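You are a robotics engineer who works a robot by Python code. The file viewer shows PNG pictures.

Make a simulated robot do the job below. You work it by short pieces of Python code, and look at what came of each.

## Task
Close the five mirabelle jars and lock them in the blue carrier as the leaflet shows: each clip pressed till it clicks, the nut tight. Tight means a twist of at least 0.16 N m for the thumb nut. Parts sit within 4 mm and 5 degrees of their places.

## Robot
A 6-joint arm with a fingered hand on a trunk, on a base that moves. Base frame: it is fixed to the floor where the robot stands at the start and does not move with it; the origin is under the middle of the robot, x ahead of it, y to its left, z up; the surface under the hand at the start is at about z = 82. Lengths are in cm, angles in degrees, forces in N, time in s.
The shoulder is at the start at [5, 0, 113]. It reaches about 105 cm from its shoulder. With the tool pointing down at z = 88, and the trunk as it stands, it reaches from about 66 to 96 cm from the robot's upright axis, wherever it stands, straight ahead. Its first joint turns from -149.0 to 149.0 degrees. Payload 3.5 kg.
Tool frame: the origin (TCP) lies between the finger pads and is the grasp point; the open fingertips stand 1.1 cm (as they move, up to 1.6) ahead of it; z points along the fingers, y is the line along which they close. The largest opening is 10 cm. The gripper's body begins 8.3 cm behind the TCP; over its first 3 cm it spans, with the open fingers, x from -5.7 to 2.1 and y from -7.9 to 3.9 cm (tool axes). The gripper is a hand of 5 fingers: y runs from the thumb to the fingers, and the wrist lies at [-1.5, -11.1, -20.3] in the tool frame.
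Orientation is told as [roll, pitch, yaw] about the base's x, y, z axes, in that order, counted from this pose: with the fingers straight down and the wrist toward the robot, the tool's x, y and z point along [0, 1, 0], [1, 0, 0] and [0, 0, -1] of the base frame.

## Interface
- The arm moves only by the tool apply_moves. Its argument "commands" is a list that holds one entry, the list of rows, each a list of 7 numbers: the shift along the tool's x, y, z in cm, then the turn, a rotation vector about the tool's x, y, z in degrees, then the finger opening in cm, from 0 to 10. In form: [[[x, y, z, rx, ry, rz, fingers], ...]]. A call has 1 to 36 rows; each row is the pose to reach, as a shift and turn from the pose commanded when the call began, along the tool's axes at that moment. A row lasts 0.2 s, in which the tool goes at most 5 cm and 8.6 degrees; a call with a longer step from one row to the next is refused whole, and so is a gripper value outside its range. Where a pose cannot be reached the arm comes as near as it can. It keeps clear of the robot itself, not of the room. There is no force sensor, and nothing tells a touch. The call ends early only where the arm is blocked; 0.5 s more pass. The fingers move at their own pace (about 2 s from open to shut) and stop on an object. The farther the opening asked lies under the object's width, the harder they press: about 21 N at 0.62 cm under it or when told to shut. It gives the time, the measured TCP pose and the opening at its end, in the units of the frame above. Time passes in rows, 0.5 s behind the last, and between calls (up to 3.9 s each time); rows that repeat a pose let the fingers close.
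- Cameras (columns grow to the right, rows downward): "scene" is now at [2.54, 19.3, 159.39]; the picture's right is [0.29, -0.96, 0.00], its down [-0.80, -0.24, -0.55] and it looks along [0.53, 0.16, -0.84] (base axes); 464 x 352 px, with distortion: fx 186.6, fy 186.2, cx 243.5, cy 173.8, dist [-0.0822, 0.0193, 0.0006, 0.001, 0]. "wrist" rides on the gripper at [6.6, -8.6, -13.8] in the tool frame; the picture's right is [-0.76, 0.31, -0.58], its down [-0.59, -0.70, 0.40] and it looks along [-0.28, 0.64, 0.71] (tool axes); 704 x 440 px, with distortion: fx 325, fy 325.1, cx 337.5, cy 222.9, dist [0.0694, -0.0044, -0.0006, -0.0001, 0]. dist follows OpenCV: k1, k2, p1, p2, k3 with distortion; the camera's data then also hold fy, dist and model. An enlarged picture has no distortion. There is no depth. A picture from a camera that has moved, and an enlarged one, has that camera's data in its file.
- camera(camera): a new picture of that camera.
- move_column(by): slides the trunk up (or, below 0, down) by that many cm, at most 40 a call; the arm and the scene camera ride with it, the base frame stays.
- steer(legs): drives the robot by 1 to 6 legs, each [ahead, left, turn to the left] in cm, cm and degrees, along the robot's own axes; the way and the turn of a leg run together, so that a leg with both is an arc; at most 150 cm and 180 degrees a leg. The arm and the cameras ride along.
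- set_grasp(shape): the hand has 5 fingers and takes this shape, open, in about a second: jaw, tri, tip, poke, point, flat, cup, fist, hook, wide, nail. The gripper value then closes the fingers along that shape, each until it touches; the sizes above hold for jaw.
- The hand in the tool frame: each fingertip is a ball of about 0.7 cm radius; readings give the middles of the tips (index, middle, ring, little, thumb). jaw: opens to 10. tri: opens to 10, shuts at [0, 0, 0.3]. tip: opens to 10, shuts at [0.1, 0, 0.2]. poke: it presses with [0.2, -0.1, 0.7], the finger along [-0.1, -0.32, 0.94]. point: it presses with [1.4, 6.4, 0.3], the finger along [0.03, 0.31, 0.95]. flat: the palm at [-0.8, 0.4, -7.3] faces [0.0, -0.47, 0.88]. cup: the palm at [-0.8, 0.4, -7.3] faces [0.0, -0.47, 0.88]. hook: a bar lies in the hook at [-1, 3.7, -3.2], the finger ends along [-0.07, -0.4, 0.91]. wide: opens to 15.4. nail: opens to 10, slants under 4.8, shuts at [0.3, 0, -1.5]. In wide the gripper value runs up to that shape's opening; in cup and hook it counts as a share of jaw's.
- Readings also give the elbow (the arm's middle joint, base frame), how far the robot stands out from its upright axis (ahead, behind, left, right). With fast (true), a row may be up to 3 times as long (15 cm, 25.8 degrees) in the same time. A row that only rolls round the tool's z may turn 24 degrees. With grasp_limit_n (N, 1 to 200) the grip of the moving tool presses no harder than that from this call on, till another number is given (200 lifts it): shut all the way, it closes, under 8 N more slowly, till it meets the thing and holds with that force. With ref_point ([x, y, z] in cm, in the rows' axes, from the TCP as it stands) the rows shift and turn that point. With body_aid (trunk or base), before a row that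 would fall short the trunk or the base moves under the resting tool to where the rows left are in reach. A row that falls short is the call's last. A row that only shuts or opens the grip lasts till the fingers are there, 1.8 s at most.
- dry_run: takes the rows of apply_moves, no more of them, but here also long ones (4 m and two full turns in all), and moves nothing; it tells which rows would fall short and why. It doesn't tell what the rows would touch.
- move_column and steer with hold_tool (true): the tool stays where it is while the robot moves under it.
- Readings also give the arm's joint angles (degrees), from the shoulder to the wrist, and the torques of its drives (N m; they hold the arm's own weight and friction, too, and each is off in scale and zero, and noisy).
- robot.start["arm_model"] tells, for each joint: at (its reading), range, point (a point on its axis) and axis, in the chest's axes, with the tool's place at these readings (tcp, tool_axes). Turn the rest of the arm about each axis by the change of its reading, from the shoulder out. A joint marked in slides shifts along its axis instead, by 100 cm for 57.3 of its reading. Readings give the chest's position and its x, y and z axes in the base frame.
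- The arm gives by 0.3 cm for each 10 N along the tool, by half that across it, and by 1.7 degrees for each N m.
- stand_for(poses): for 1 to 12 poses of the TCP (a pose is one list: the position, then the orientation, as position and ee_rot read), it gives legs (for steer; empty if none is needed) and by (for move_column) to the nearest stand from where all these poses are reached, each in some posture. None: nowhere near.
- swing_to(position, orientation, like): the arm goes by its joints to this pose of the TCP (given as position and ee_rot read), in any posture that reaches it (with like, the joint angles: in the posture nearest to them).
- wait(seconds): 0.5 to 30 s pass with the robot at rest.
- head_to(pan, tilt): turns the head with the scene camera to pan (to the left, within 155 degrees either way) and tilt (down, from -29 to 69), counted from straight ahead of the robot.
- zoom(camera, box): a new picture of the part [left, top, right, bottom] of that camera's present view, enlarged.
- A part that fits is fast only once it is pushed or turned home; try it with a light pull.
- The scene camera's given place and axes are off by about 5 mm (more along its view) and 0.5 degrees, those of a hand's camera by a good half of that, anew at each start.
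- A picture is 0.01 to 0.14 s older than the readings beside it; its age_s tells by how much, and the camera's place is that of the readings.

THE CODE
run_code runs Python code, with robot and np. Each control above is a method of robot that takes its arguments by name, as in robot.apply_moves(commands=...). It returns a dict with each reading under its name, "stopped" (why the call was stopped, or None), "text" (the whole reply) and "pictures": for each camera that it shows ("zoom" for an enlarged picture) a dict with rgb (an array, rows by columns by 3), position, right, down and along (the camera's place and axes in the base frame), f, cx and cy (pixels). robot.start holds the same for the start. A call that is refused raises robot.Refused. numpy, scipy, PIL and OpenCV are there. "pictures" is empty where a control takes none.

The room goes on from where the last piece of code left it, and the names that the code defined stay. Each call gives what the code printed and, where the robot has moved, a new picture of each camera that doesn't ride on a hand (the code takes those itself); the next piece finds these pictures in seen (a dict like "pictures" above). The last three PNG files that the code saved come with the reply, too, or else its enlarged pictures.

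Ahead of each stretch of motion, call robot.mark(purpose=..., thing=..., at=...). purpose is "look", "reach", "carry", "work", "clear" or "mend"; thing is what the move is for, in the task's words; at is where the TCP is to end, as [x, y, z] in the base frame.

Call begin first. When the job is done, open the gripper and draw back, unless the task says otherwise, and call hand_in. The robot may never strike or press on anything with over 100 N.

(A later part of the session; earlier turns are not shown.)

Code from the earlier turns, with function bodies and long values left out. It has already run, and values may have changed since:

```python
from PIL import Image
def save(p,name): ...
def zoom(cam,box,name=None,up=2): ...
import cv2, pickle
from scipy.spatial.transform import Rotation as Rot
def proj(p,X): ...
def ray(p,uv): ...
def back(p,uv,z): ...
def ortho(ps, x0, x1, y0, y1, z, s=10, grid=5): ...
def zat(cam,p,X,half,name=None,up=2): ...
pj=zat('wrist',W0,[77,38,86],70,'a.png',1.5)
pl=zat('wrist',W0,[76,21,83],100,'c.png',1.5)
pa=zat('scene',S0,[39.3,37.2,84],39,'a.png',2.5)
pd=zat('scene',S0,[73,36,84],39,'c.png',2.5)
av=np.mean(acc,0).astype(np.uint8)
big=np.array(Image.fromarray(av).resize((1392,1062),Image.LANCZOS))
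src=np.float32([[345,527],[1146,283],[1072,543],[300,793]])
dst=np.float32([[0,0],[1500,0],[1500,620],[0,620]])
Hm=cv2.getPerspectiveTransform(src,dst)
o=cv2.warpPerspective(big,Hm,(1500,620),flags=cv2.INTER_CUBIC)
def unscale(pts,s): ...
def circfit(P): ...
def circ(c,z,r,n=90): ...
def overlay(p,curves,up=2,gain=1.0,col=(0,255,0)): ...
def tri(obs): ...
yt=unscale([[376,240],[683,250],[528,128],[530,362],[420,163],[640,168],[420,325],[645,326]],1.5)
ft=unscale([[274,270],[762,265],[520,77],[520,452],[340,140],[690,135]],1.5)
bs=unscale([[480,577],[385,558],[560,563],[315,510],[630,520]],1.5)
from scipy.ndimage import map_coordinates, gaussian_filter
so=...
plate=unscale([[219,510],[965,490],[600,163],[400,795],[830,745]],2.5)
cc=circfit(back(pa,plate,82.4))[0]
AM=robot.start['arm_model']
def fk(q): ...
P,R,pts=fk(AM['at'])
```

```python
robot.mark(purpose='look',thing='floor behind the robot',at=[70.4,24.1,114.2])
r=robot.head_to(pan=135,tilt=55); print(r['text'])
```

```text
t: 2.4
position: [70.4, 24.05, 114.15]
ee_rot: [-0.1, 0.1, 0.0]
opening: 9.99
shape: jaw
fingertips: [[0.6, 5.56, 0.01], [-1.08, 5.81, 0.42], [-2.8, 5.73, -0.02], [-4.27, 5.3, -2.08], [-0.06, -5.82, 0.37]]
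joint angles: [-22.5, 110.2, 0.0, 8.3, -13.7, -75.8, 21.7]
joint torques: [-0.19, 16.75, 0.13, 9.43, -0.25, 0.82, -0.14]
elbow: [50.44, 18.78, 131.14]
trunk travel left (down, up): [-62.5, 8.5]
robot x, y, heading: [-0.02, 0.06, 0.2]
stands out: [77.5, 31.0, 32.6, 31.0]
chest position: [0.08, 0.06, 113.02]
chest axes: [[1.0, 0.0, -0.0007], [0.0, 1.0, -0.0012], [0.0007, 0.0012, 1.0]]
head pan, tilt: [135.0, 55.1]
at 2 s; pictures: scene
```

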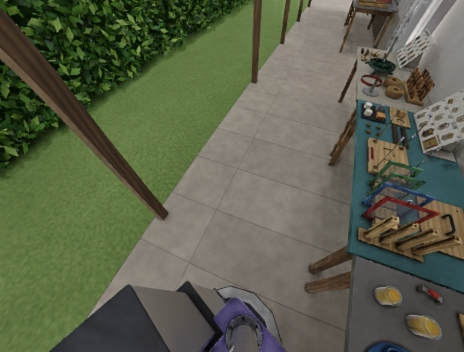

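```python
SB=seen['scene']
print('post foot',back(SB,[[160,218],[166,214],[255,82]],0))
print('table legs',back(SB,[[310,268],[305,287]],0))
TH=np.radians(23.25); eu=np.array([np.cos(TH),np.sin(TH)]); ev=np.array([-np.sin(TH),np.cos(TH)])
def uv_(p): return np.array([np.dot(p[:2],eu),np.dot(p[:2],ev)])
def xy_(u,v): return u*eu+v*ev
print(uv_(back(SB,[[160,218]],0)), uv_(back(SB,[[305,287]],0)), uv_(back(SB,[[310,268]],0)))
R0=np.array([[0,1,0],[1,0,0],[0,0,-1.]]).T
def Rof(rpy): return Rot.from_euler('xyz',rpy,degrees=True).as_matrix()@R0
def rpyof(R): return Rot.from_matrix(R@R0.T).as_euler('xyz',degrees=True)
WT=np.array([-1.5,-11.13,-20.29]); A7=np.array([0,.6018,.7986])
P,R,pts=fk(AM['at']); SH=np.array([4.92,-0.14,0.04])
Lw=np.linalg.norm(pts[5]-SH); print(Lw, Lw-8.32*100/57.3, Lw+(19-8.32)*100/57.3)
LMIN,LMAX=Lw-8.32*100/57.3, Lw+(19-8.32)*100/57.3
def armq(P,R,base,zc=113.0):
    # base=(x,y,heading). returns length, pitch, q5, q7 (branch of the start posture)
    Rb=Rot.from_euler('z',base[2],degrees=True).as_matrix()
    W=Rb.T@(np.asarray(P)+R@WT-np.array([base[0],base[1],zc]))-SH; Rl=Rb.T@R
    L=np.linalg.norm(W); a=W/L; a7=Rl@A7
    pit=-np.degrees(np.arccos(np.clip(a@a7,-1,1)))
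    n=np.cross(a7,a)*1.0; n/=np.linalg.norm(n)   # pitch axis
    h=np.cross(a,[0,0,1.]); h/=np.linalg.norm(h)
    q5=np.degrees(np.arctan2(np.cross(h,n)@a,h@n))
    xt=-Rl[:,0]
    q7=np.degrees(np.arctan2(np.cross(n,xt)@a7,n@xt))
    return L,pit,q5,q7
print(armq(robot.start['position'],Rof(robot.start['ee_rot']),robot.start['robot x, y, heading']))
items={'jA':(25.2,57.8),'jB':(36.8,57.6),'jC':(70.3,60.2),'jD':(77,38.05),'jE':(64.8,28),
'r1':(52,69.3),'r2':(55,62.3),'r3':(58,55.2),'r4':(61,48.2),'r5':(64.7,41.2),
'l1':(80.3,24.3),'l2':(55.5,23),'l3':(47.5,13),'l4':(59,13),'l5':(77.5,7),
'c1':(37,70),'c2':(67,69),'c3':(74.5,49),'c4':(71.3,16.4),'c5':(92,16.5),'nut':(93.3,7),'wheel':(95,-9),'C':(39.1,37.0)}
for k,v in items.items(): print(k,uv_(np.array(v)))
```

```text
post foot [[-107.61   12.33    0.  ]
 [-107.07   18.48    0.  ]
 [-205.42  244.31    0.  ]]
table legs [[12.55 73.9   0.  ]
 [17.53 60.17  0.  ]]
[-94.   53.8] [39.86 48.36] [40.7  62.94]
62.518561243841816 47.99849143581389 81.15730469933919
(np.float64(62.66120258045326), np.float64(-75.59367202449619), np.float64(-13.909538844582805), np.float64(21.88293528870641))
jA [45.97 43.16]
jB [56.55 38.4 ]
jC [88.35 27.56]
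jD [85.77  4.56]
jE [70.59  0.15]
r1 [75.13 43.15]
r2 [75.13 35.53]
r3 [75.08 27.82]
r4 [75.07 20.21]
r5 [75.71 12.31]
l1 [83.37 -9.37]
l2 [60.07 -0.78]
l3 [48.77 -6.81]
l4 [ 59.34 -11.35]
l5 [ 73.97 -24.16]
c1 [61.63 49.71]
c2 [88.8  36.95]
c3 [87.79 15.61]
c4 [ 71.98 -13.08]
c5 [ 91.04 -21.16]
nut [ 88.49 -30.4 ]
wheel [ 83.73 -45.77]
C [50.53 18.56]
at 2 s; pictures: none, as the robot has not moved
```

```python
robot.mark(purpose='look',thing='the table with the jars',at=[70.4,24.1,114.2])
r=robot.head_to(pan=0,tilt=48)
robot.mark(purpose='reach',thing='mirabelle jar',at=[70.4,24.1,114.2])
r=robot.set_grasp(shape='tri'); print(r['text'])
W1=robot.camera(camera='wrist')['pictures']['wrist']
tips=np.array(r['fingertips'])@Rof(r['ee_rot']).T+np.array(r['position'])
save(overlay(W1,[tips],2),'a.png')
```

```text
t: 5.8
position: [70.4, 24.05, 114.15]
ee_rot: [-0.1, 0.1, 0.0]
opening: 10.0
shape: tri
fingertips: [[0.81, 5.44, 0.01], [-0.88, 5.74, 0.39], [-2.5, -1.34, -3.56], [-3.47, -1.3, -4.11], [-0.06, -5.82, 0.37]]
joint angles: [-22.5, 110.2, 0.0, 8.3, -13.8, -75.8, 21.7]
joint torques: [0.19, 16.95, -0.14, 8.96, -0.35, 0.78, -0.15]
elbow: [50.44, 18.78, 131.14]
trunk travel left (down, up): [-62.5, 8.5]
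robot x, y, heading: [-0.02, 0.06, 0.2]
stands out: [77.5, 31.0, 32.6, 31.0]
chest position: [0.08, 0.06, 113.02]
chest axes: [[1.0, 0.0, -0.0007], [0.0, 1.0, -0.0012], [0.0007, 0.0012, 1.0]]
head pan, tilt: [0.1, 48.0]
at 6 s; pictures: scene, a.png
```

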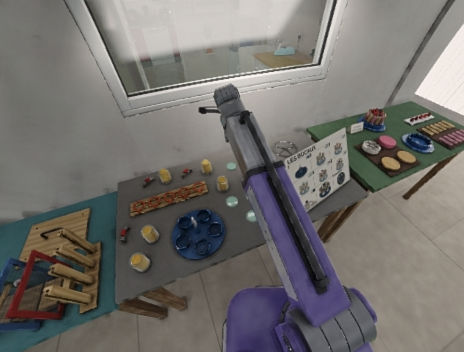

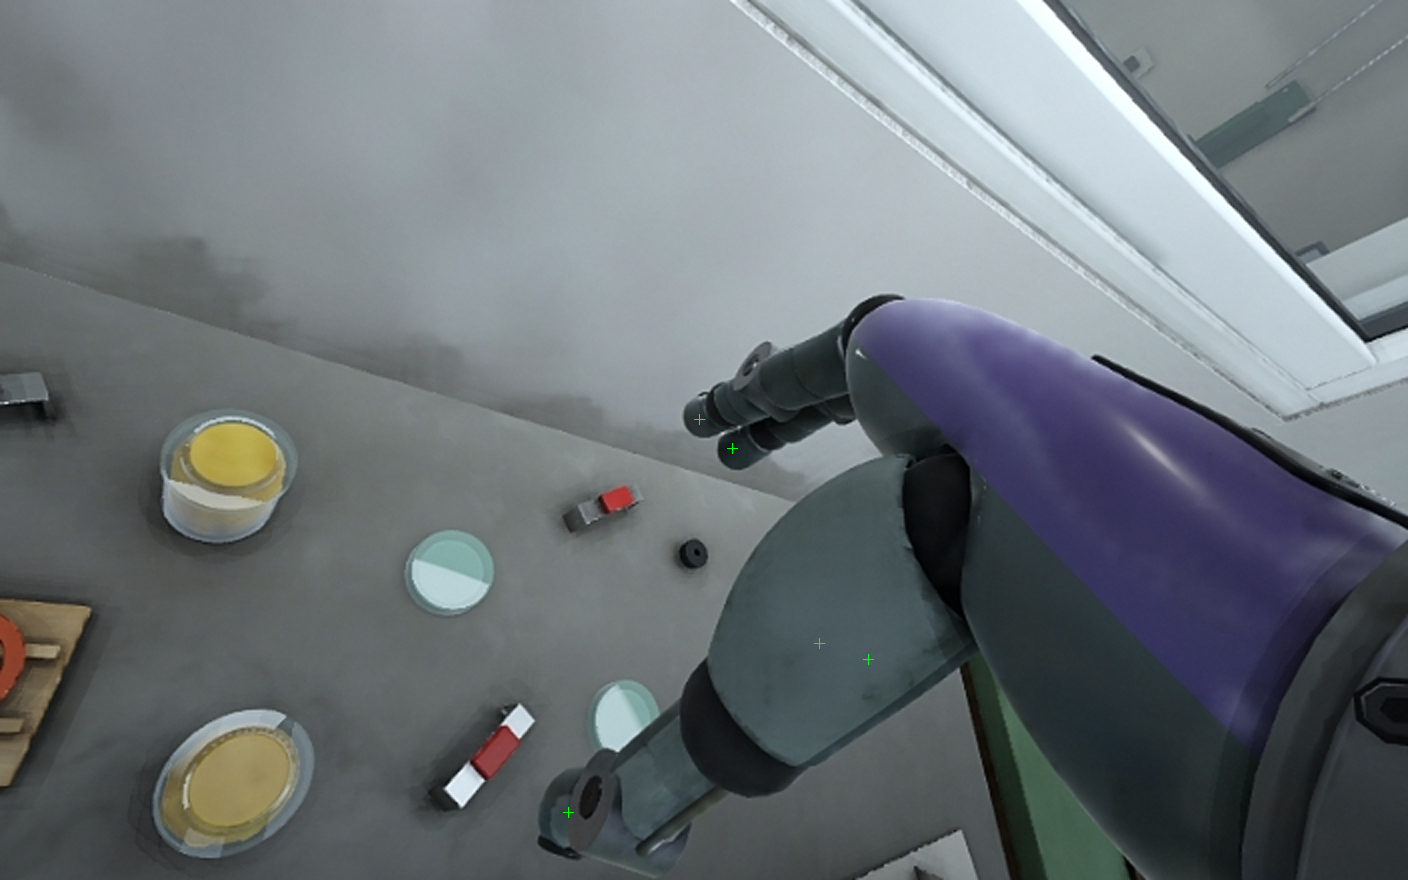

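```python
S1=seen['scene']
Z1=[robot.zoom(camera='scene',box=[u,v,u+77,v+58])['pictures']['zoom'] for u in (112,175,238) for v in (135,180,225)]
CC=np.array([39.1,37.0]); SR=7.6
sock={k:CC+SR*np.array([np.cos(TH+np.radians(a)),np.sin(TH+np.radians(a))]) for k,a in (('F',180),('L',108),('BL',36),('BR',-36),('R',-108))}
def Ry(psi): return Rof([0,0,psi+np.degrees(TH)])   # yaw in table terms
def okpose(xy,zs,psi,base,zc=113,m=1.0):
    for z in zs:
        L,p,q5,q7=armq([xy[0],xy[1],z],Ry(psi),base,zc)
        if not(LMIN+m<L<LMAX-m and p>-112 and abs(q5)<160 and abs(q7)<168): return False
    return True
def basefor(su,sv,h=23.25):
    s=xy_(su,sv); return (s[0]-4.92*np.cos(np.radians(h)),s[1]-4.92*np.sin(np.radians(h)),h)
def rng(xy,zs,base,zc=113):
    ps=np.arange(-180,180,5); ok=[okpose(xy,zs,p,base,zc) for p in ps]
    out=[];s=None
    for p,o in zip(list(ps)+[180],ok+[False]):
        if o and s is None: s=p
        if not o and s is not None: out.append((int(s),int(p-5))); s=None
    return out
for su,sv in ((-1,20),(-4,28),(-1,5),(3,-5)):
    b=basefor(su,sv); print('shoulder',su,sv)
    print('  ',{k:rng(v,[88,98],b) for k,v in sock.items()})
    for g in 'jrlcnw': print('  ',{k:rng(v,[84,95],b) for k,v in items.items() if k[0]==g})
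```

```text
shoulder -1 20
   {'F': [(100, 105)], 'L': [(-100, -85), (80, 115)], 'BL': [(-105, -40), (30, 115)], 'BR': [(-115, -50), (20, 105)], 'R': [(-115, -100), (65, 95)]}
   {'jA': [(-85, -50), (85, 140)], 'jB': [(-95, 135)], 'jC': [(-25, 20)], 'jD': [(-55, 20)], 'jE': [(-130, 90)]}
   {'r1': [(-75, 95)], 'r2': [(-90, 95)], 'r3': [(-100, 100)], 'r4': [(-110, 95)], 'r5': [(-110, 85)]}
   {'l1': [(-55, 0)], 'l2': [(-135, 95)], 'l3': [(-140, -80), (10, 85)], 'l4': [(-140, 90)], 'l5': [(-80, 5)]}
   {'c1': [(-90, 140)], 'c2': [], 'c3': [(-40, 20)], 'c4': [(-115, 50)], 'c5': []}
   {'nut': []}
   {'wheel': []}
shoulder -4 28
   {'F': [(-115, -110), (70, 95)], 'L': [(-110, -80), (60, 105)], 'BL': [(-115, 105)], 'BR': [(-120, 100)], 'R': [(-125, -80), (30, 90)]}
   {'jA': [(-95, -60), (80, 130)], 'jB': [(-105, 125)], 'jC': [], 'jD': [], 'jE': [(-110, 55)]}
   {'r1': [(-75, 80)], 'r2': [(-85, 80)], 'r3': [(-95, 80)], 'r4': [(-100, 70)], 'r5': [(-95, 55)]}
   {'l1': [], 'l2': [(-140, 90)], 'l3': [(-145, 80)], 'l4': [(-145, 70)], 'l5': []}
   {'c1': [(-95, 135)], 'c2': [], 'c3': [], 'c4': [(-85, 10)], 'c5': []}
   {'nut': []}
   {'wheel': []}
shoulder -1 5
   {'F': [(110, 125)], 'L': [(-85, -45), (80, 130)], 'BL': [(-90, 130)], 'BR': [(-100, -30), (30, 120)], 'R': [(-95, -80), (80, 115)]}
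   {'jA': [(-75, 155)], 'jB': [(-85, 145)], 'jC': [], 'jD': [(-55, 40)], 'jE': [(-120, 115)]}
   {'r1': [(-35, 75)], 'r2': [(-55, 85)], 'r3': [(-75, 95)], 'r4': [(-90, 100)], 'r5': [(-100, 95)]}
   {'l1': [(-70, 35)], 'l2': [(-120, 110)], 'l3': [(-125, -95), (55, 100)], 'l4': [(-130, 100)], 'l5': [(-110, 50)]}
   {'c1': [(-70, 125)], 'c2': [], 'c3': [(-25, 25)], 'c4': [(-130, 85)], 'c5': []}
   {'nut': []}
   {'wheel': []}
shoulder 3 -5
   {'F': [(-75, -75), (120, 135)], 'L': [(-75, -30), (80, 145)], 'BL': [(-80, 140)], 'BR': [(-90, -30), (55, 130)], 'R': [(-85, -75), (100, 125)]}
   {'jA': [(-65, 165)], 'jB': [(-75, 155)], 'jC': [], 'jD': [(-65, 65)], 'jE': [(-110, 120)]}
   {'r1': [(-20, 70)], 'r2': [(-45, 90)], 'r3': [(-70, 100)], 'r4': [(-90, 110)], 'r5': [(-100, 115)]}
   {'l1': [(-90, 70)], 'l2': [(-110, -45), (40, 120)], 'l3': [(-110, -110), (90, 110)], 'l4': [(-120, -60), (30, 110)], 'l5': [(-130, 95)]}
   {'c1': [(-45, 115)], 'c2': [], 'c3': [(-35, 50)], 'c4': [(-120, 110)], 'c5': [(-45, 5)]}
   {'nut': [(-50, 5)]}
   {'wheel': [(-50, -20)]}
at 6 s; pictures: 049_zoom.png, 050_zoom.png, 051_zoom.png
```

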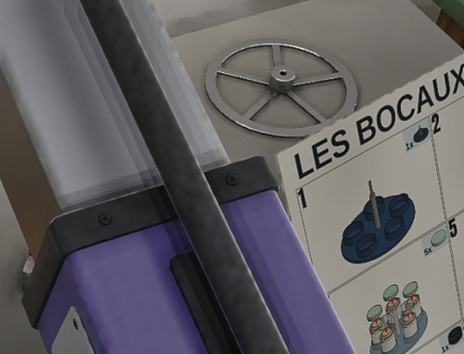

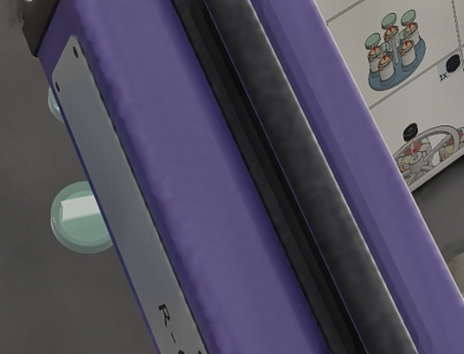

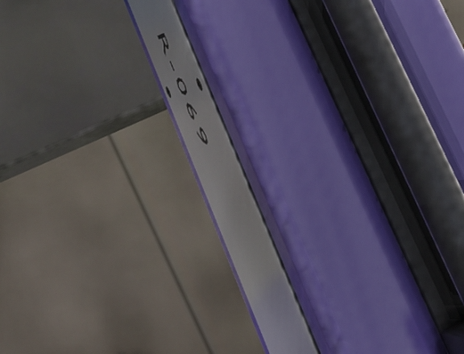

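```python
from scipy.spatial.transform import Slerp
ST={'r':r,'P':np.array(r['position'],float),'R':Rof(r['ee_rot']),'open':10.0}
def upd(r,sync=False):
    ST['r']=r
    if sync: ST['P']=np.array(r['position'],float); ST['R']=Rof(r['ee_rot'])
def meas(): return np.array(ST['r']['position'],float),Rof(ST['r']['ee_rot'])
def brief(r=None):
    r=r or ST['r']
    print('t',r['t'],'pos',r['position'],'rot',r['ee_rot'],'open',r['opening'],'| cmd',ST['P'],rpyof(ST['R']),'| stop',r['stopped'],'q',r['joint angles'],'tq',r['joint torques'],'zc',r['chest position'][2])
def dense(pts,rad):
    pts=[np.asarray(p,float) for p in pts]; out=[pts[0]]
    for i in range(1,len(pts)-1):
        a,b,c=pts[i-1],pts[i],pts[i+1]; la,lc=np.linalg.norm(a-b),np.linalg.norm(c-b)
        rr=rad[i-1] if np.ndim(rad) else rad
        if la<1e-6 or lc<1e-6: out.append(b); continue
        p0=b+(a-b)/la*min(rr,la*(.5 if i>1 else .8)); p2=b+(c-b)/lc*min(rr,lc*(.5 if i<len(pts)-2 else .8))
        for t in np.linspace(0,1,15): out.append((1-t)**2*p0+2*t*(1-t)*b+t*t*p2)
    out.append(pts[-1]); out=np.array(out)
    s=np.r_[0,np.cumsum(np.linalg.norm(np.diff(out,axis=0),axis=1))]
    return out,s
def plan(pts,R=None,op=None,rad=5,v=4.0,w=7.5,rot=(0,1),opw=(0,1),nmin=2,ease=.3):
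    D,s=dense([ST['P']]+list(pts),rad); Ra=ST['R']; Rb=Ra if R is None else R
    rv=Rot.from_matrix(Ra.T@Rb).as_rotvec(); o0=ST['open']; o1=o0 if op is None else op
    for N in range(nmin,200):
        tt=np.linspace(0,1,401); vel=np.minimum(1,np.minimum(tt,1-tt)/ease+.08) if ease else np.ones(401)
        cum=np.r_[0,np.cumsum((vel[1:]+vel[:-1])/2)]; cum/=cum[-1]
        f=np.interp(np.arange(N+1)/N,tt,cum)
        Ps=np.stack([np.interp(f*s[-1],s,D[:,k]) for k in range(3)],1)
        g=np.clip((f-rot[0])/(rot[1]-rot[0]),0,1)
        if np.linalg.norm(np.diff(Ps,axis=0),axis=1).max()<=v and np.degrees(np.linalg.norm(rv))*np.diff(g).max()<=w: break
    h=np.clip((f-opw[0])/(opw[1]-opw[0]),0,1)
    return [(Ps[i],Ra@Rot.from_rotvec(rv*g[i]).as_matrix(),o0+(o1-o0)*h[i]) for i in range(1,N+1)]
def rows_of(poses):
    return [[*map(float,ST['R'].T@(P-ST['P'])),*map(float,np.degrees(Rot.from_matrix(ST['R'].T@R).as_rotvec())),float(o)] for P,R,o in poses]
def check(poses,base=None):
    base=base or ST['r']['robot x, y, heading']; Q=np.array([armq(P,R,base,ST['r']['chest position'][2]) for P,R,o in poses])
    ok=Q[:,0].min()>LMIN+.3 and Q[:,0].max()<LMAX-.3 and Q[:,1].min()>-114 and abs(Q[:,2]).max()<162 and abs(Q[:,3]).max()<170
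    return ok,Q.min(0),Q.max(0)
LOG=[]
def run(poses,force=False,quiet=False,**kw):
    ok,lo,hi=check(poses)
    if not ok and not force: raise RuntimeError('out of reach %s %s'%(lo,hi))
    for i in range(0,len(poses),36):
        ch=poses[i:i+36]; r=robot.apply_moves(commands=[rows_of(ch)],**kw)
        ST['P'],ST['R'],ST['open']=np.array(ch[-1][0]),ch[-1][1],ch[-1][2]; upd(r); LOG.append((ST['P'].copy(),ST['R'].copy(),{k:v for k,v in r.items() if k!='pictures'}))
        if r['stopped']: print('STOPPED',r['text']); upd(r,True); raise RuntimeError('stopped')
    if not quiet: brief()
    return r
def go(pts,R=None,op=None,limit=None,quiet=False,**kw):
    return run(plan(pts,R,op,**kw),quiet=quiet,**({'grasp_limit_n':limit} if limit else {}))
def grip(op,limit=None,n=1):
    return run([(ST['P'],ST['R'],op)]*n,**({'grasp_limit_n':limit} if limit else {}))
def mark(purpose,thing,at): robot.mark(purpose=purpose,thing=thing,at=[float(round(x,2)) for x in at])
# camera corrections (shift in camera axes, rotation vector in degrees)
CAL={'wrist':np.zeros(6),'scene':np.zeros(6)}
def corr(p,c=None):
    c=CAL[p['cam']] if c is None else c
    raw=p.get('raw') or {k:np.array(p[k],float) for k in ('position','right','down','along')}
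    Rc=Rot.from_matrix(np.c_[raw['right'],raw['down'],raw['along']]).as_matrix(); R2=Rc@Rot.from_rotvec(np.radians(c[3:6])).as_matrix()
    return dict(p,raw=raw,position=raw['position']+Rc@c[:3],right=R2[:,0],down=R2[:,1],along=R2[:,2])
def cam(name):
    p=robot.camera(camera=name)['pictures'][name]; p['cam']=name; p['tcp']=meas(); return corr(p)
def zm(name,X,rad,full=None,name_png=None,up=2):
    full=full or cam(name); h,w=full['rgb'].shape[:2]; X=np.asarray(X,float)
    pts=proj(full,np.r_[circ(X,X[2],rad,24),[X+[0,0,rad*.3]],[X-[0,0,rad*.3]]]); lo,hi=pts.min(0),pts.max(0); u,v=(lo+hi)/2
    half=max((hi[0]-lo[0])/2,(hi[1]-lo[1])/2*w/h,w/12); half=min(half,w/2-1); hv=half*h/w
    u=min(max(u,half),w-half); v=min(max(v,hv),h-hv)
    p=robot.zoom(camera=name,box=[int(round(u-half)),int(round(v-hv)),int(round(u+half)),int(round(v+hv))])['pictures']['zoom']
    p['cam']=name; p['tcp']=meas(); p=corr(p)
    if name_png: save(overlay(p,[],up),name_png)
    return p
def edges(p,c,z,r,w=.3,score=None,angs=None,n=72,sig=1.0,thr=.25):
    img=p['rgb'].astype(float)
    img=gaussian_filter(img,(sig,sig,0))
    a=np.radians(angs) if angs is not None else np.linspace(0,2*np.pi,n,endpoint=False)
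    rr=r+np.linspace(-w,w,61); X=np.stack([c[0]+np.cos(a)[:,None]*rr,c[1]+np.sin(a)[:,None]*rr,np.full((len(a),61),z)],-1)
    uv=proj(p,X); h,wd=img.shape[:2]
    ins=((uv[...,0]>1)&(uv[...,0]<wd-2)&(uv[...,1]>1)&(uv[...,1]<h-2)).all(1)
    pr=np.stack([map_coordinates(img[...,k],[uv[...,1],uv[...,0]],order=1,mode='nearest') for k in range(3)],-1)
    g=np.linalg.norm(np.gradient(pr,axis=1),axis=2) if score is None else -np.gradient(score(pr),axis=1)
    i=g[:,2:-2].argmax(1)+2; k=np.arange(len(a)); gm=g[k,i]
    den=g[k,i-1]-2*gm+g[k,i+1]; dd=np.clip(np.where(den<-1e-9,.5*(g[k,i-1]-g[k,i+1])/np.minimum(den,-1e-9),0),-1,1)
    re=rr[i]+dd*(rr[1]-rr[0]); good=ins&(i>2)&(i<58)
    if good.any(): good&=gm>thr*np.median(gm[good])
    return proj(p,np.c_[c[0]+np.cos(a)*re,c[1]+np.sin(a)*re,np.full(len(a),z)])[good]
def rfit(P,r=None,tol=.04,it=300):
    P=P[:,:2]; rs=np.random.RandomState(0); best=None
    for _ in range(it):
        try: c,rr,_=circfit(P[rs.choice(len(P),3,replace=False)])
        except Exception: continue
        if r is not None and abs(rr-r)>.12: continue
        m=abs(np.linalg.norm(P-c,axis=1)-rr)<tol
        if best is None or m.sum()>best.sum(): best=m
    if best is None: best=np.ones(len(P),bool)
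    for _ in range(2):
        c,rr,_=circfit(P[best]); best=abs(np.linalg.norm(P-c,axis=1)-rr)<tol
    return c,rr,best
def fitc(p,c,z,r,w=.4,score=None,angs=None,tol=.04,known=False,**kw):
    for ww in (w,min(w,.15)):
        uv=edges(p,c,z,r,ww,score,angs,**kw); c,r2,m=rfit(back(p,uv,z),r if known else None,tol); r=r2
    return dict(c=c,r=r,z=z,uv=uv[m],p=p,n=int(m.sum()))
yel=lambda a:(a[...,0]+a[...,1])/2-a[...,2]
def show(fs,name,up=1.5,gain=1):
    fs=fs if isinstance(fs,list) else [fs]
    im=overlay(fs[0]['p'],[],up,gain)
    for f in fs:
        for q in (f['uv']+.5)*up-.5: cv2.circle(im,(int(round(q[0])),int(round(q[1]))),2,(255,0,255),-1)
    if name: save(im,name)
    return im
Wa=cam('wrist')
pE=zm('wrist',[64.8,28,88],4,Wa); pD=zm('wrist',[77,38,88],4,Wa)
fE=fitc(pE,(64.8,28),89.1,1.8,.4,yel); fD=fitc(pD,(77,38.1),89.1,1.8,.4,yel)
fE2=fitc(pE,fE['c'],88.65,2.9,.2); fD2=fitc(pD,fD['c'],88.65,2.9,.2)
for f in (fE,fE2,fD,fD2): print(f['c'],f['r'],f['n'])
show([fE,fE2],'a.png'); show([fD,fD2],'b.png');
```

```text
[64.74 28.06] 1.8317358442675562 72
[64.73 28.06] 2.9076379202379683 70
[77.04 38.12] 1.7946235013203857 68
[76.97 38.09] 2.9002468712838687 64
at 6 s; pictures: a.png, b.png
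```

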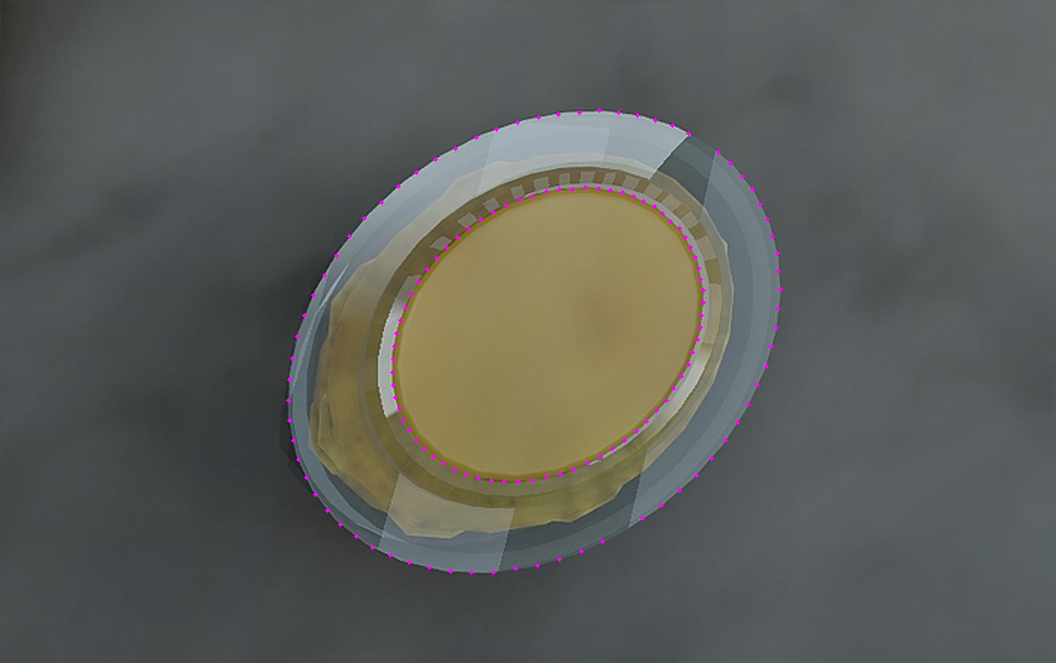

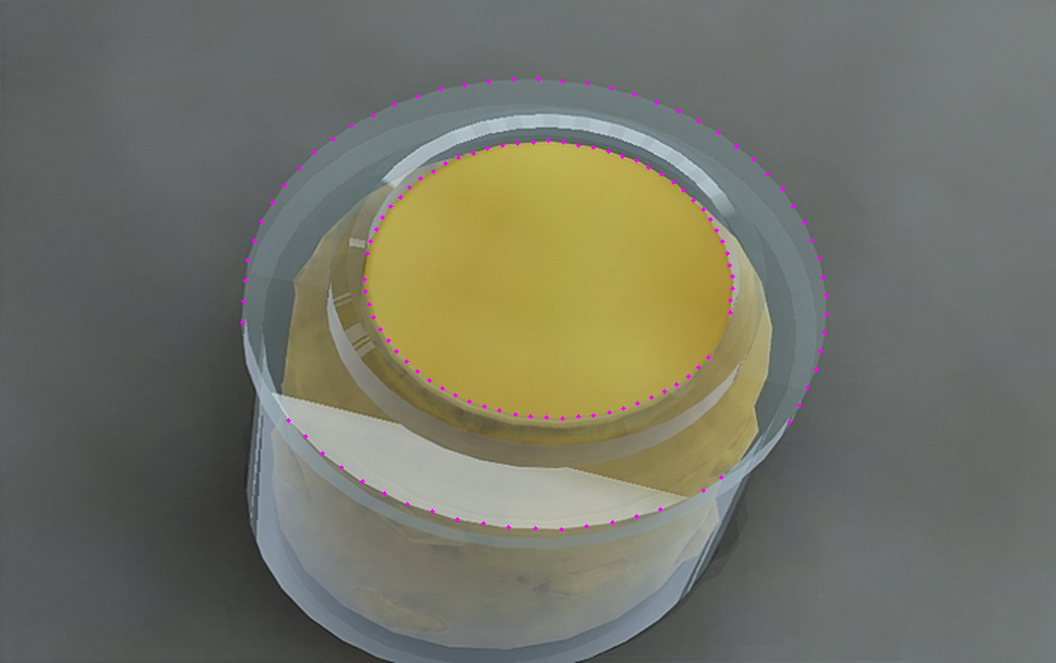

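```python
OBS=[('E_fl',fE2),('D_fl',fD2),('D_y',fD),('E_y',fE)]
mark('reach','mirabelle jar',[64.73,28.06,87.6])
go([[64.73,28.06,101],[64.73,28.06,94]],Ry(5),8.0,rad=8,rot=(0,.85))
Wa=cam('wrist'); save(overlay(Wa,[circ((64.73,28.06),88.65,2.9),circ((76.97,38.09),88.65,2.9)],2),'a.png')
```

```text
t 8.6 pos [64.73, 28.09, 94.14] rot [-0.1, 0.0, 28.3] open 7.62 | cmd [64.73 28.06 94.  ] [ 0.    0.   28.25] | stop None q [-22.9, 91.6, 0.0, 4.0, 3.8, -54.7, -6.4] tq [-0.28, 16.15, -0.42, 0.64, 0.07, 0.75, -0.08] zc 113.02
at 9 s; pictures: scene, a.png
```

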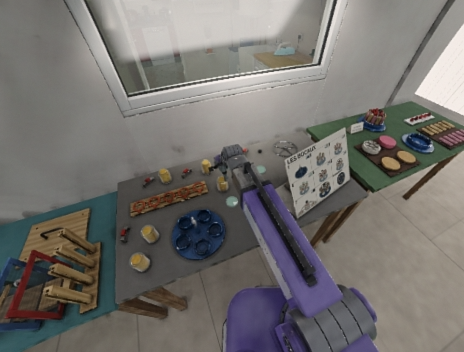

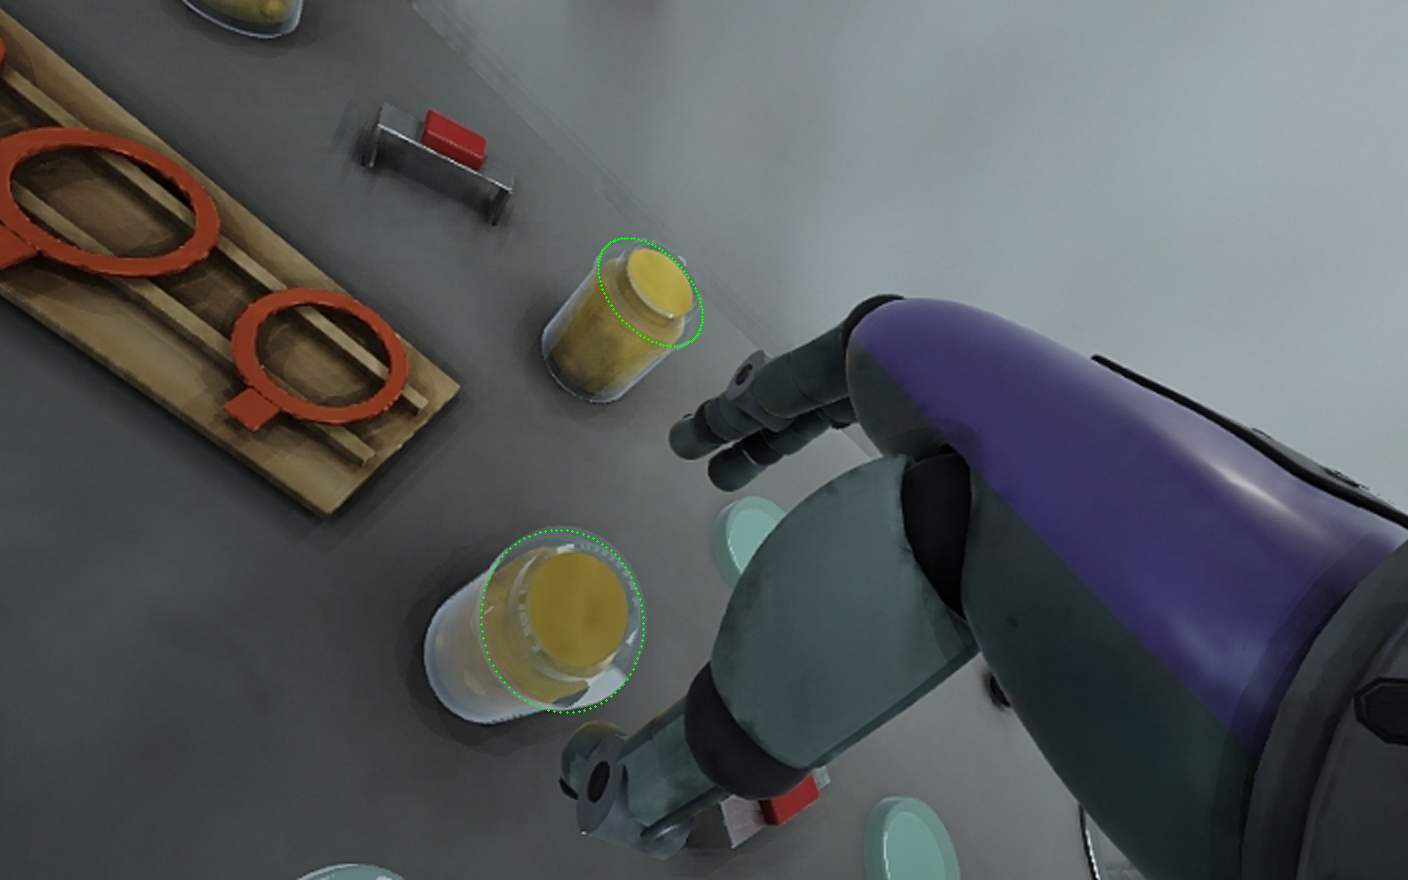

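```python
pE1=zm('wrist',[64.73,28.06,86],4.5,Wa,'a.png',1.5); pD1=zm('wrist',[77,38,86],5,Wa)
pr5=zm('wrist',[64.3,41,83.5],4.5,Wa,'b.png',1.5); pr4=zm('wrist',[61,48,83.5],4,Wa)
pc3=zm('wrist',[74.5,49,83.5],4,Wa,'c.png',1.5)
```

```text
at 9 s; pictures: a.png, b.png, c.png
```

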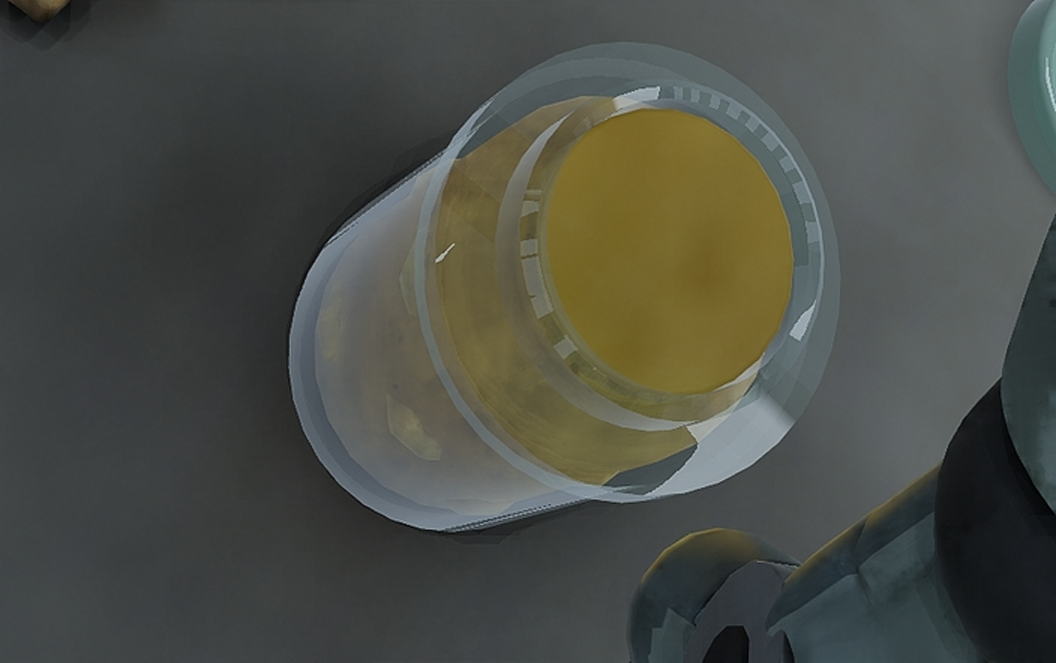

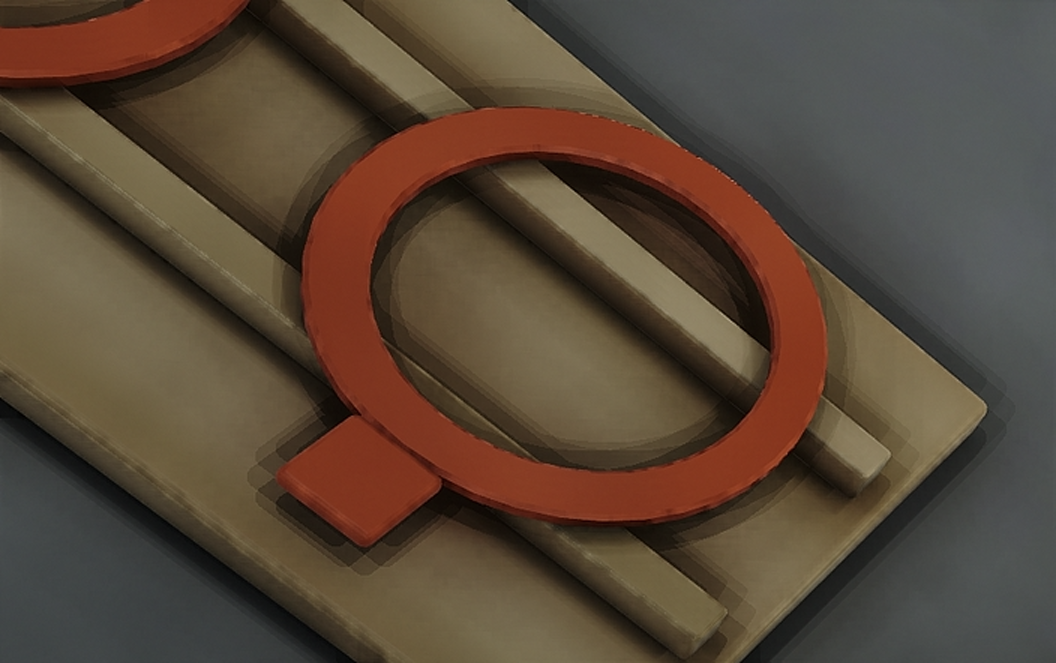

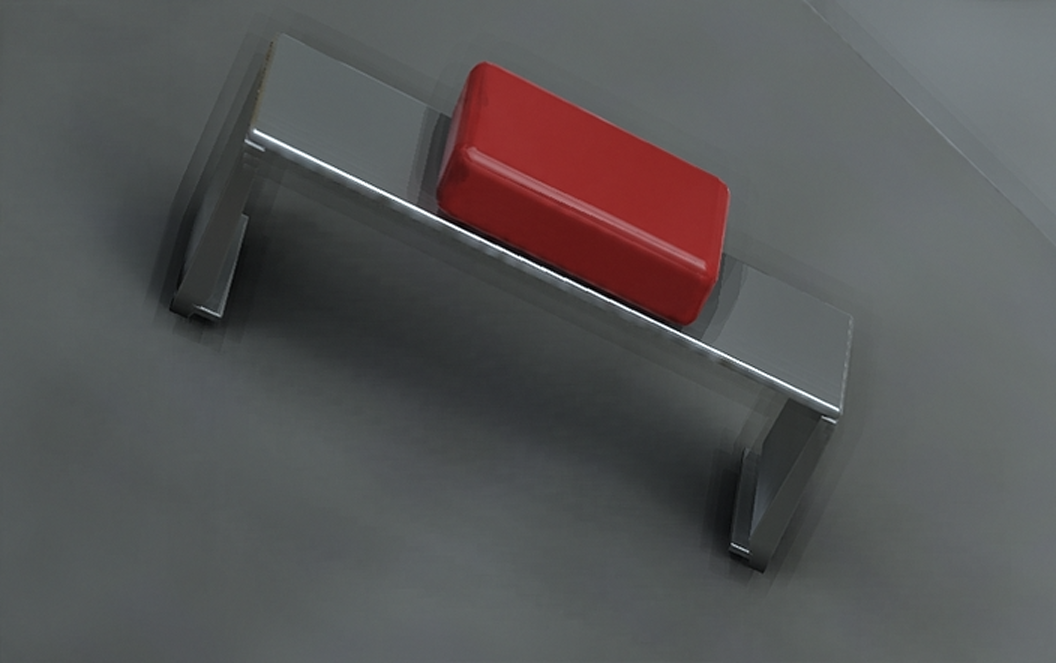

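```python
Sa=cam('scene')
Z2=[]
for b in ([275,160,352,218],[245,130,322,188],[205,170,282,228]):
    q=robot.zoom(camera='scene',box=b)['pictures']['zoom']; q['cam']='scene'; Z2.append(corr(q))
for q,n in zip(Z2,'abc'): save(overlay(q,[],3),n+'.png')
```

```text
at 9 s; pictures: a.png, b.png, c.png
```

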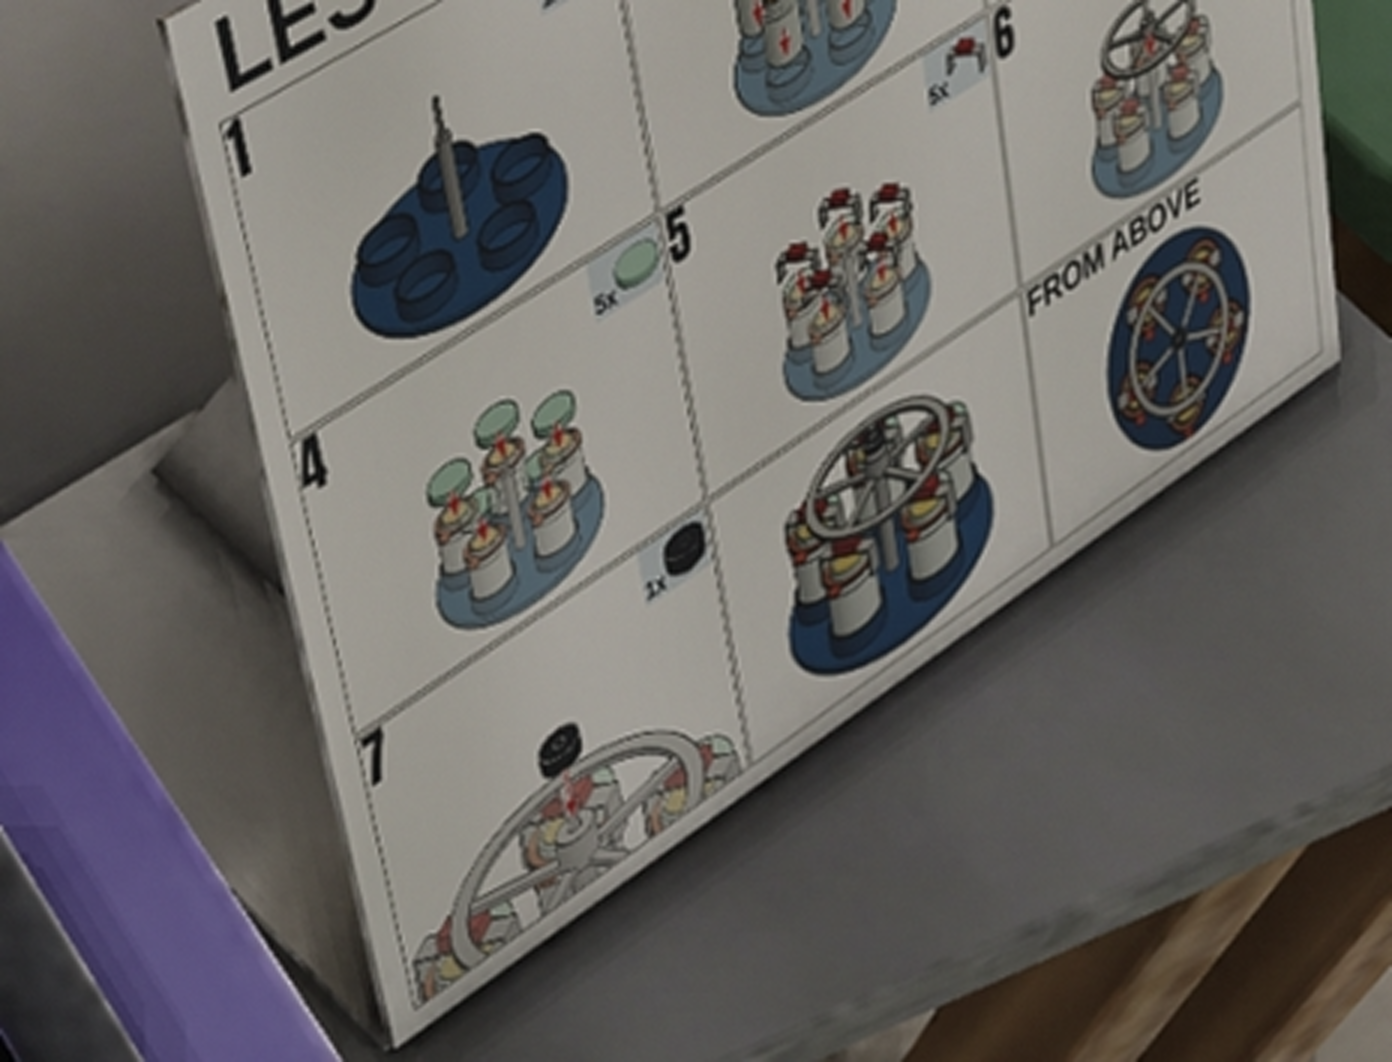

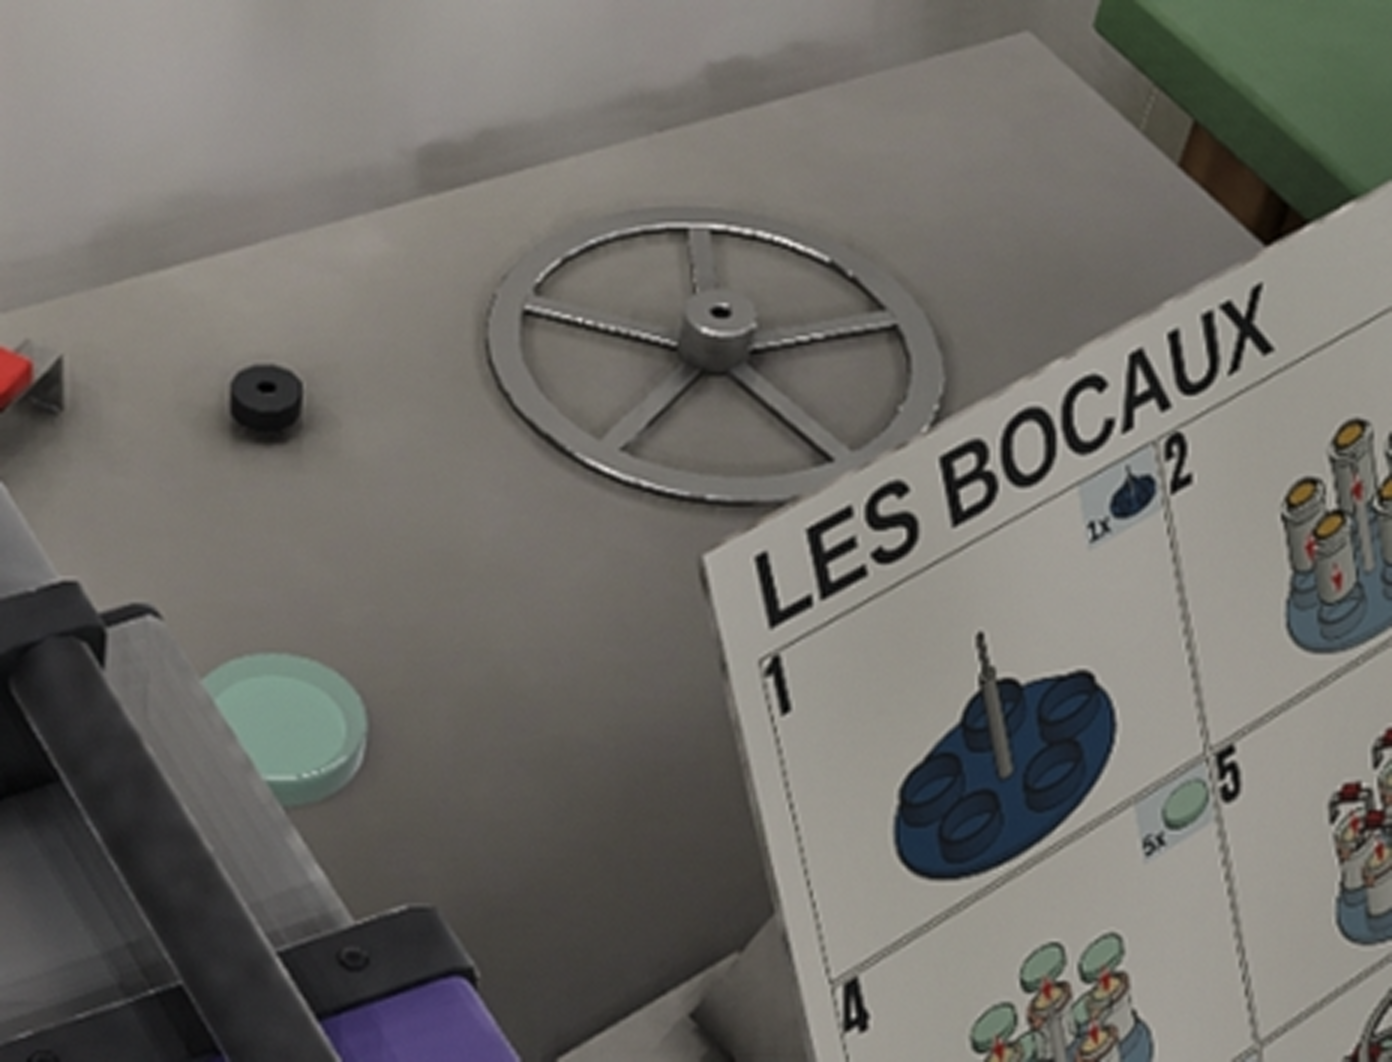

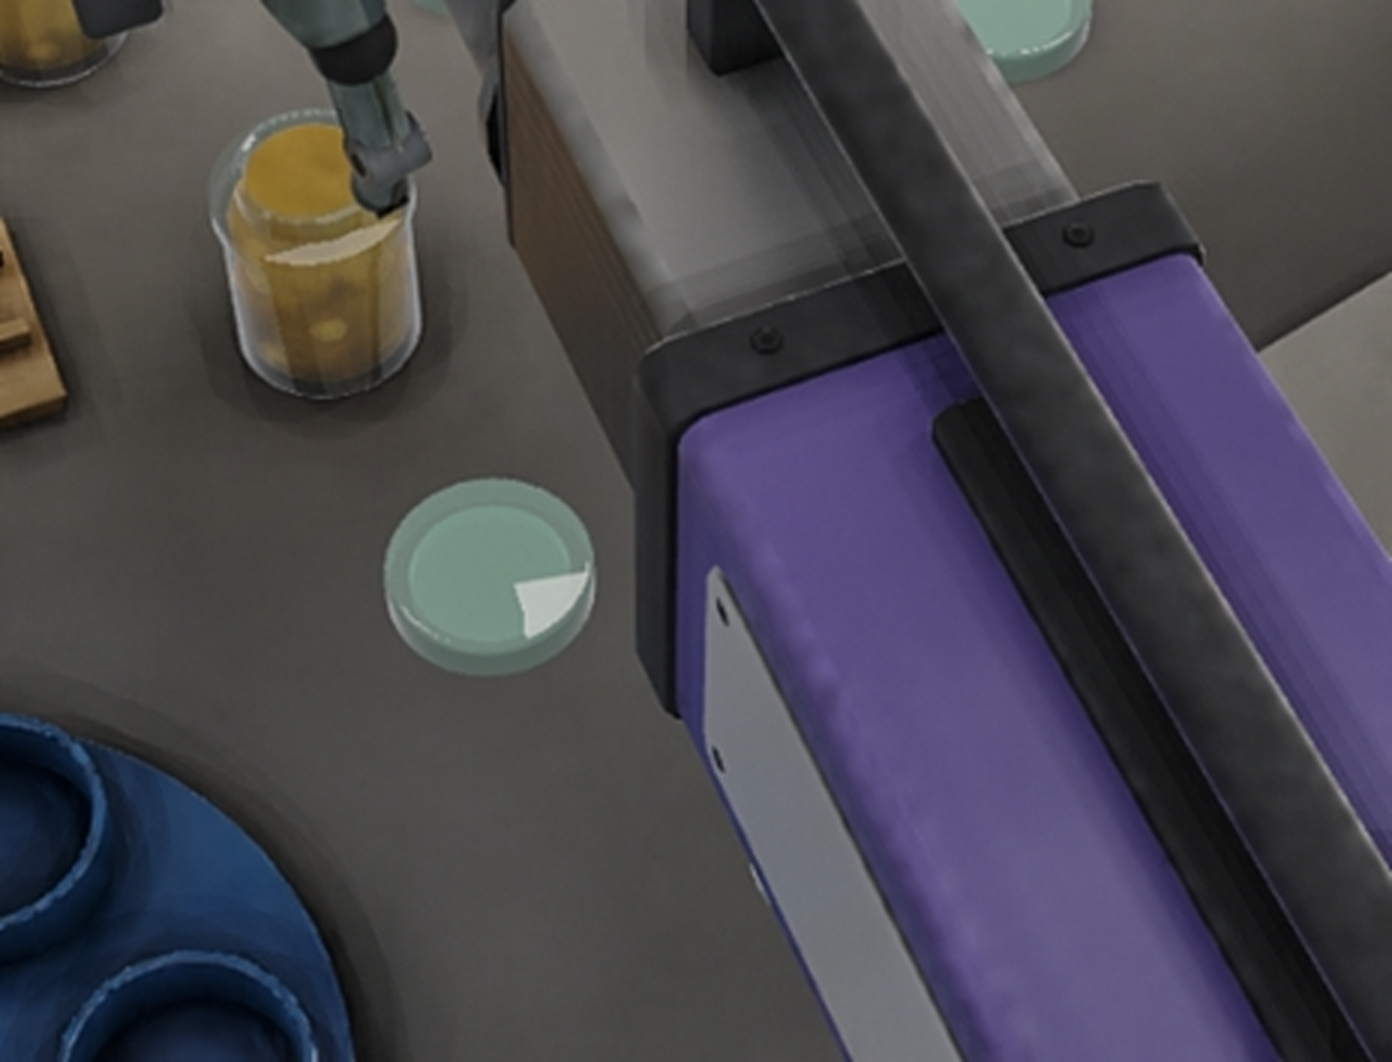

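```python
def azim(p,c): d=np.array(p['position'][:2])-np.array(c[:2]); return np.degrees(np.arctan2(d[1],d[0]))
def near(p,c,half=70,n=40): return azim(p,c)+np.linspace(-half,half,n)
def far(p,c,half=85,n=40): return azim(p,c)+180+np.linspace(-half,half,n)
GEO={'y':[89.25,1.8],'fl':[88.65,2.9],'bs':[82.0,2.64]}
CEN={'E':np.array([64.73,28.06]),'D':np.array([76.97,38.09])}
OBS=[]
def addobs(obj,kind,p,angs=None,w=.25,score=None,c=None,**kw):
    f=fitc(p,CEN[obj] if c is None else c,*GEO[kind],w,score,angs,known=True,**kw); f['obj']=obj; f['kind']=kind; OBS.append(f); print(obj,kind,p['cam'],f['c'],round(f['r'],3),f['n']); return f
fs=[addobs('E','y',pE1,score=yel),addobs('E','fl',pE1,far(pE1,CEN['E'])),addobs('E','bs',pE1,near(pE1,CEN['E']),w=.4)]
show(fs,'a.png')
fs=[addobs('D','y',pD1,score=yel,w=.4),addobs('D','fl',pD1,far(pD1,CEN['D'])),addobs('D','bs',pD1,near(pD1,CEN['D']),w=.5)]
show(fs,'b.png')
pj['cam']='wrist'; pj=corr(pj)
fs=[addobs('D','y',pj,score=yel,w=.4),addobs('D','fl',pj,far(pj,CEN['D'])),addobs('D','bs',pj,near(pj,CEN['D']),w=.3)]
show(fs,'c.png')
addobs('E','fl',pE); addobs('E','y',pE,score=yel);
```

```text
E y wrist [64.92 28.09] 1.781 55
E fl wrist [64.92 28.09] 2.924 40
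E bs wrist [64.99 28.05] 2.731 39
D y wrist [77.06 38.11] 1.821 50
D fl wrist [76.68 38.37] 2.99 11
D bs wrist [77.29 38.16] 2.68 35
D y wrist [76.98 38.09] 1.786 70
D fl wrist [76.97 38.08] 2.899 40
D bs wrist [77.03 38.09] 2.69 40
E fl wrist [64.73 28.06] 2.908 70
E y wrist [64.73 28.07] 1.825 72
at 9 s; pictures: a.png, b.png, c.png
```

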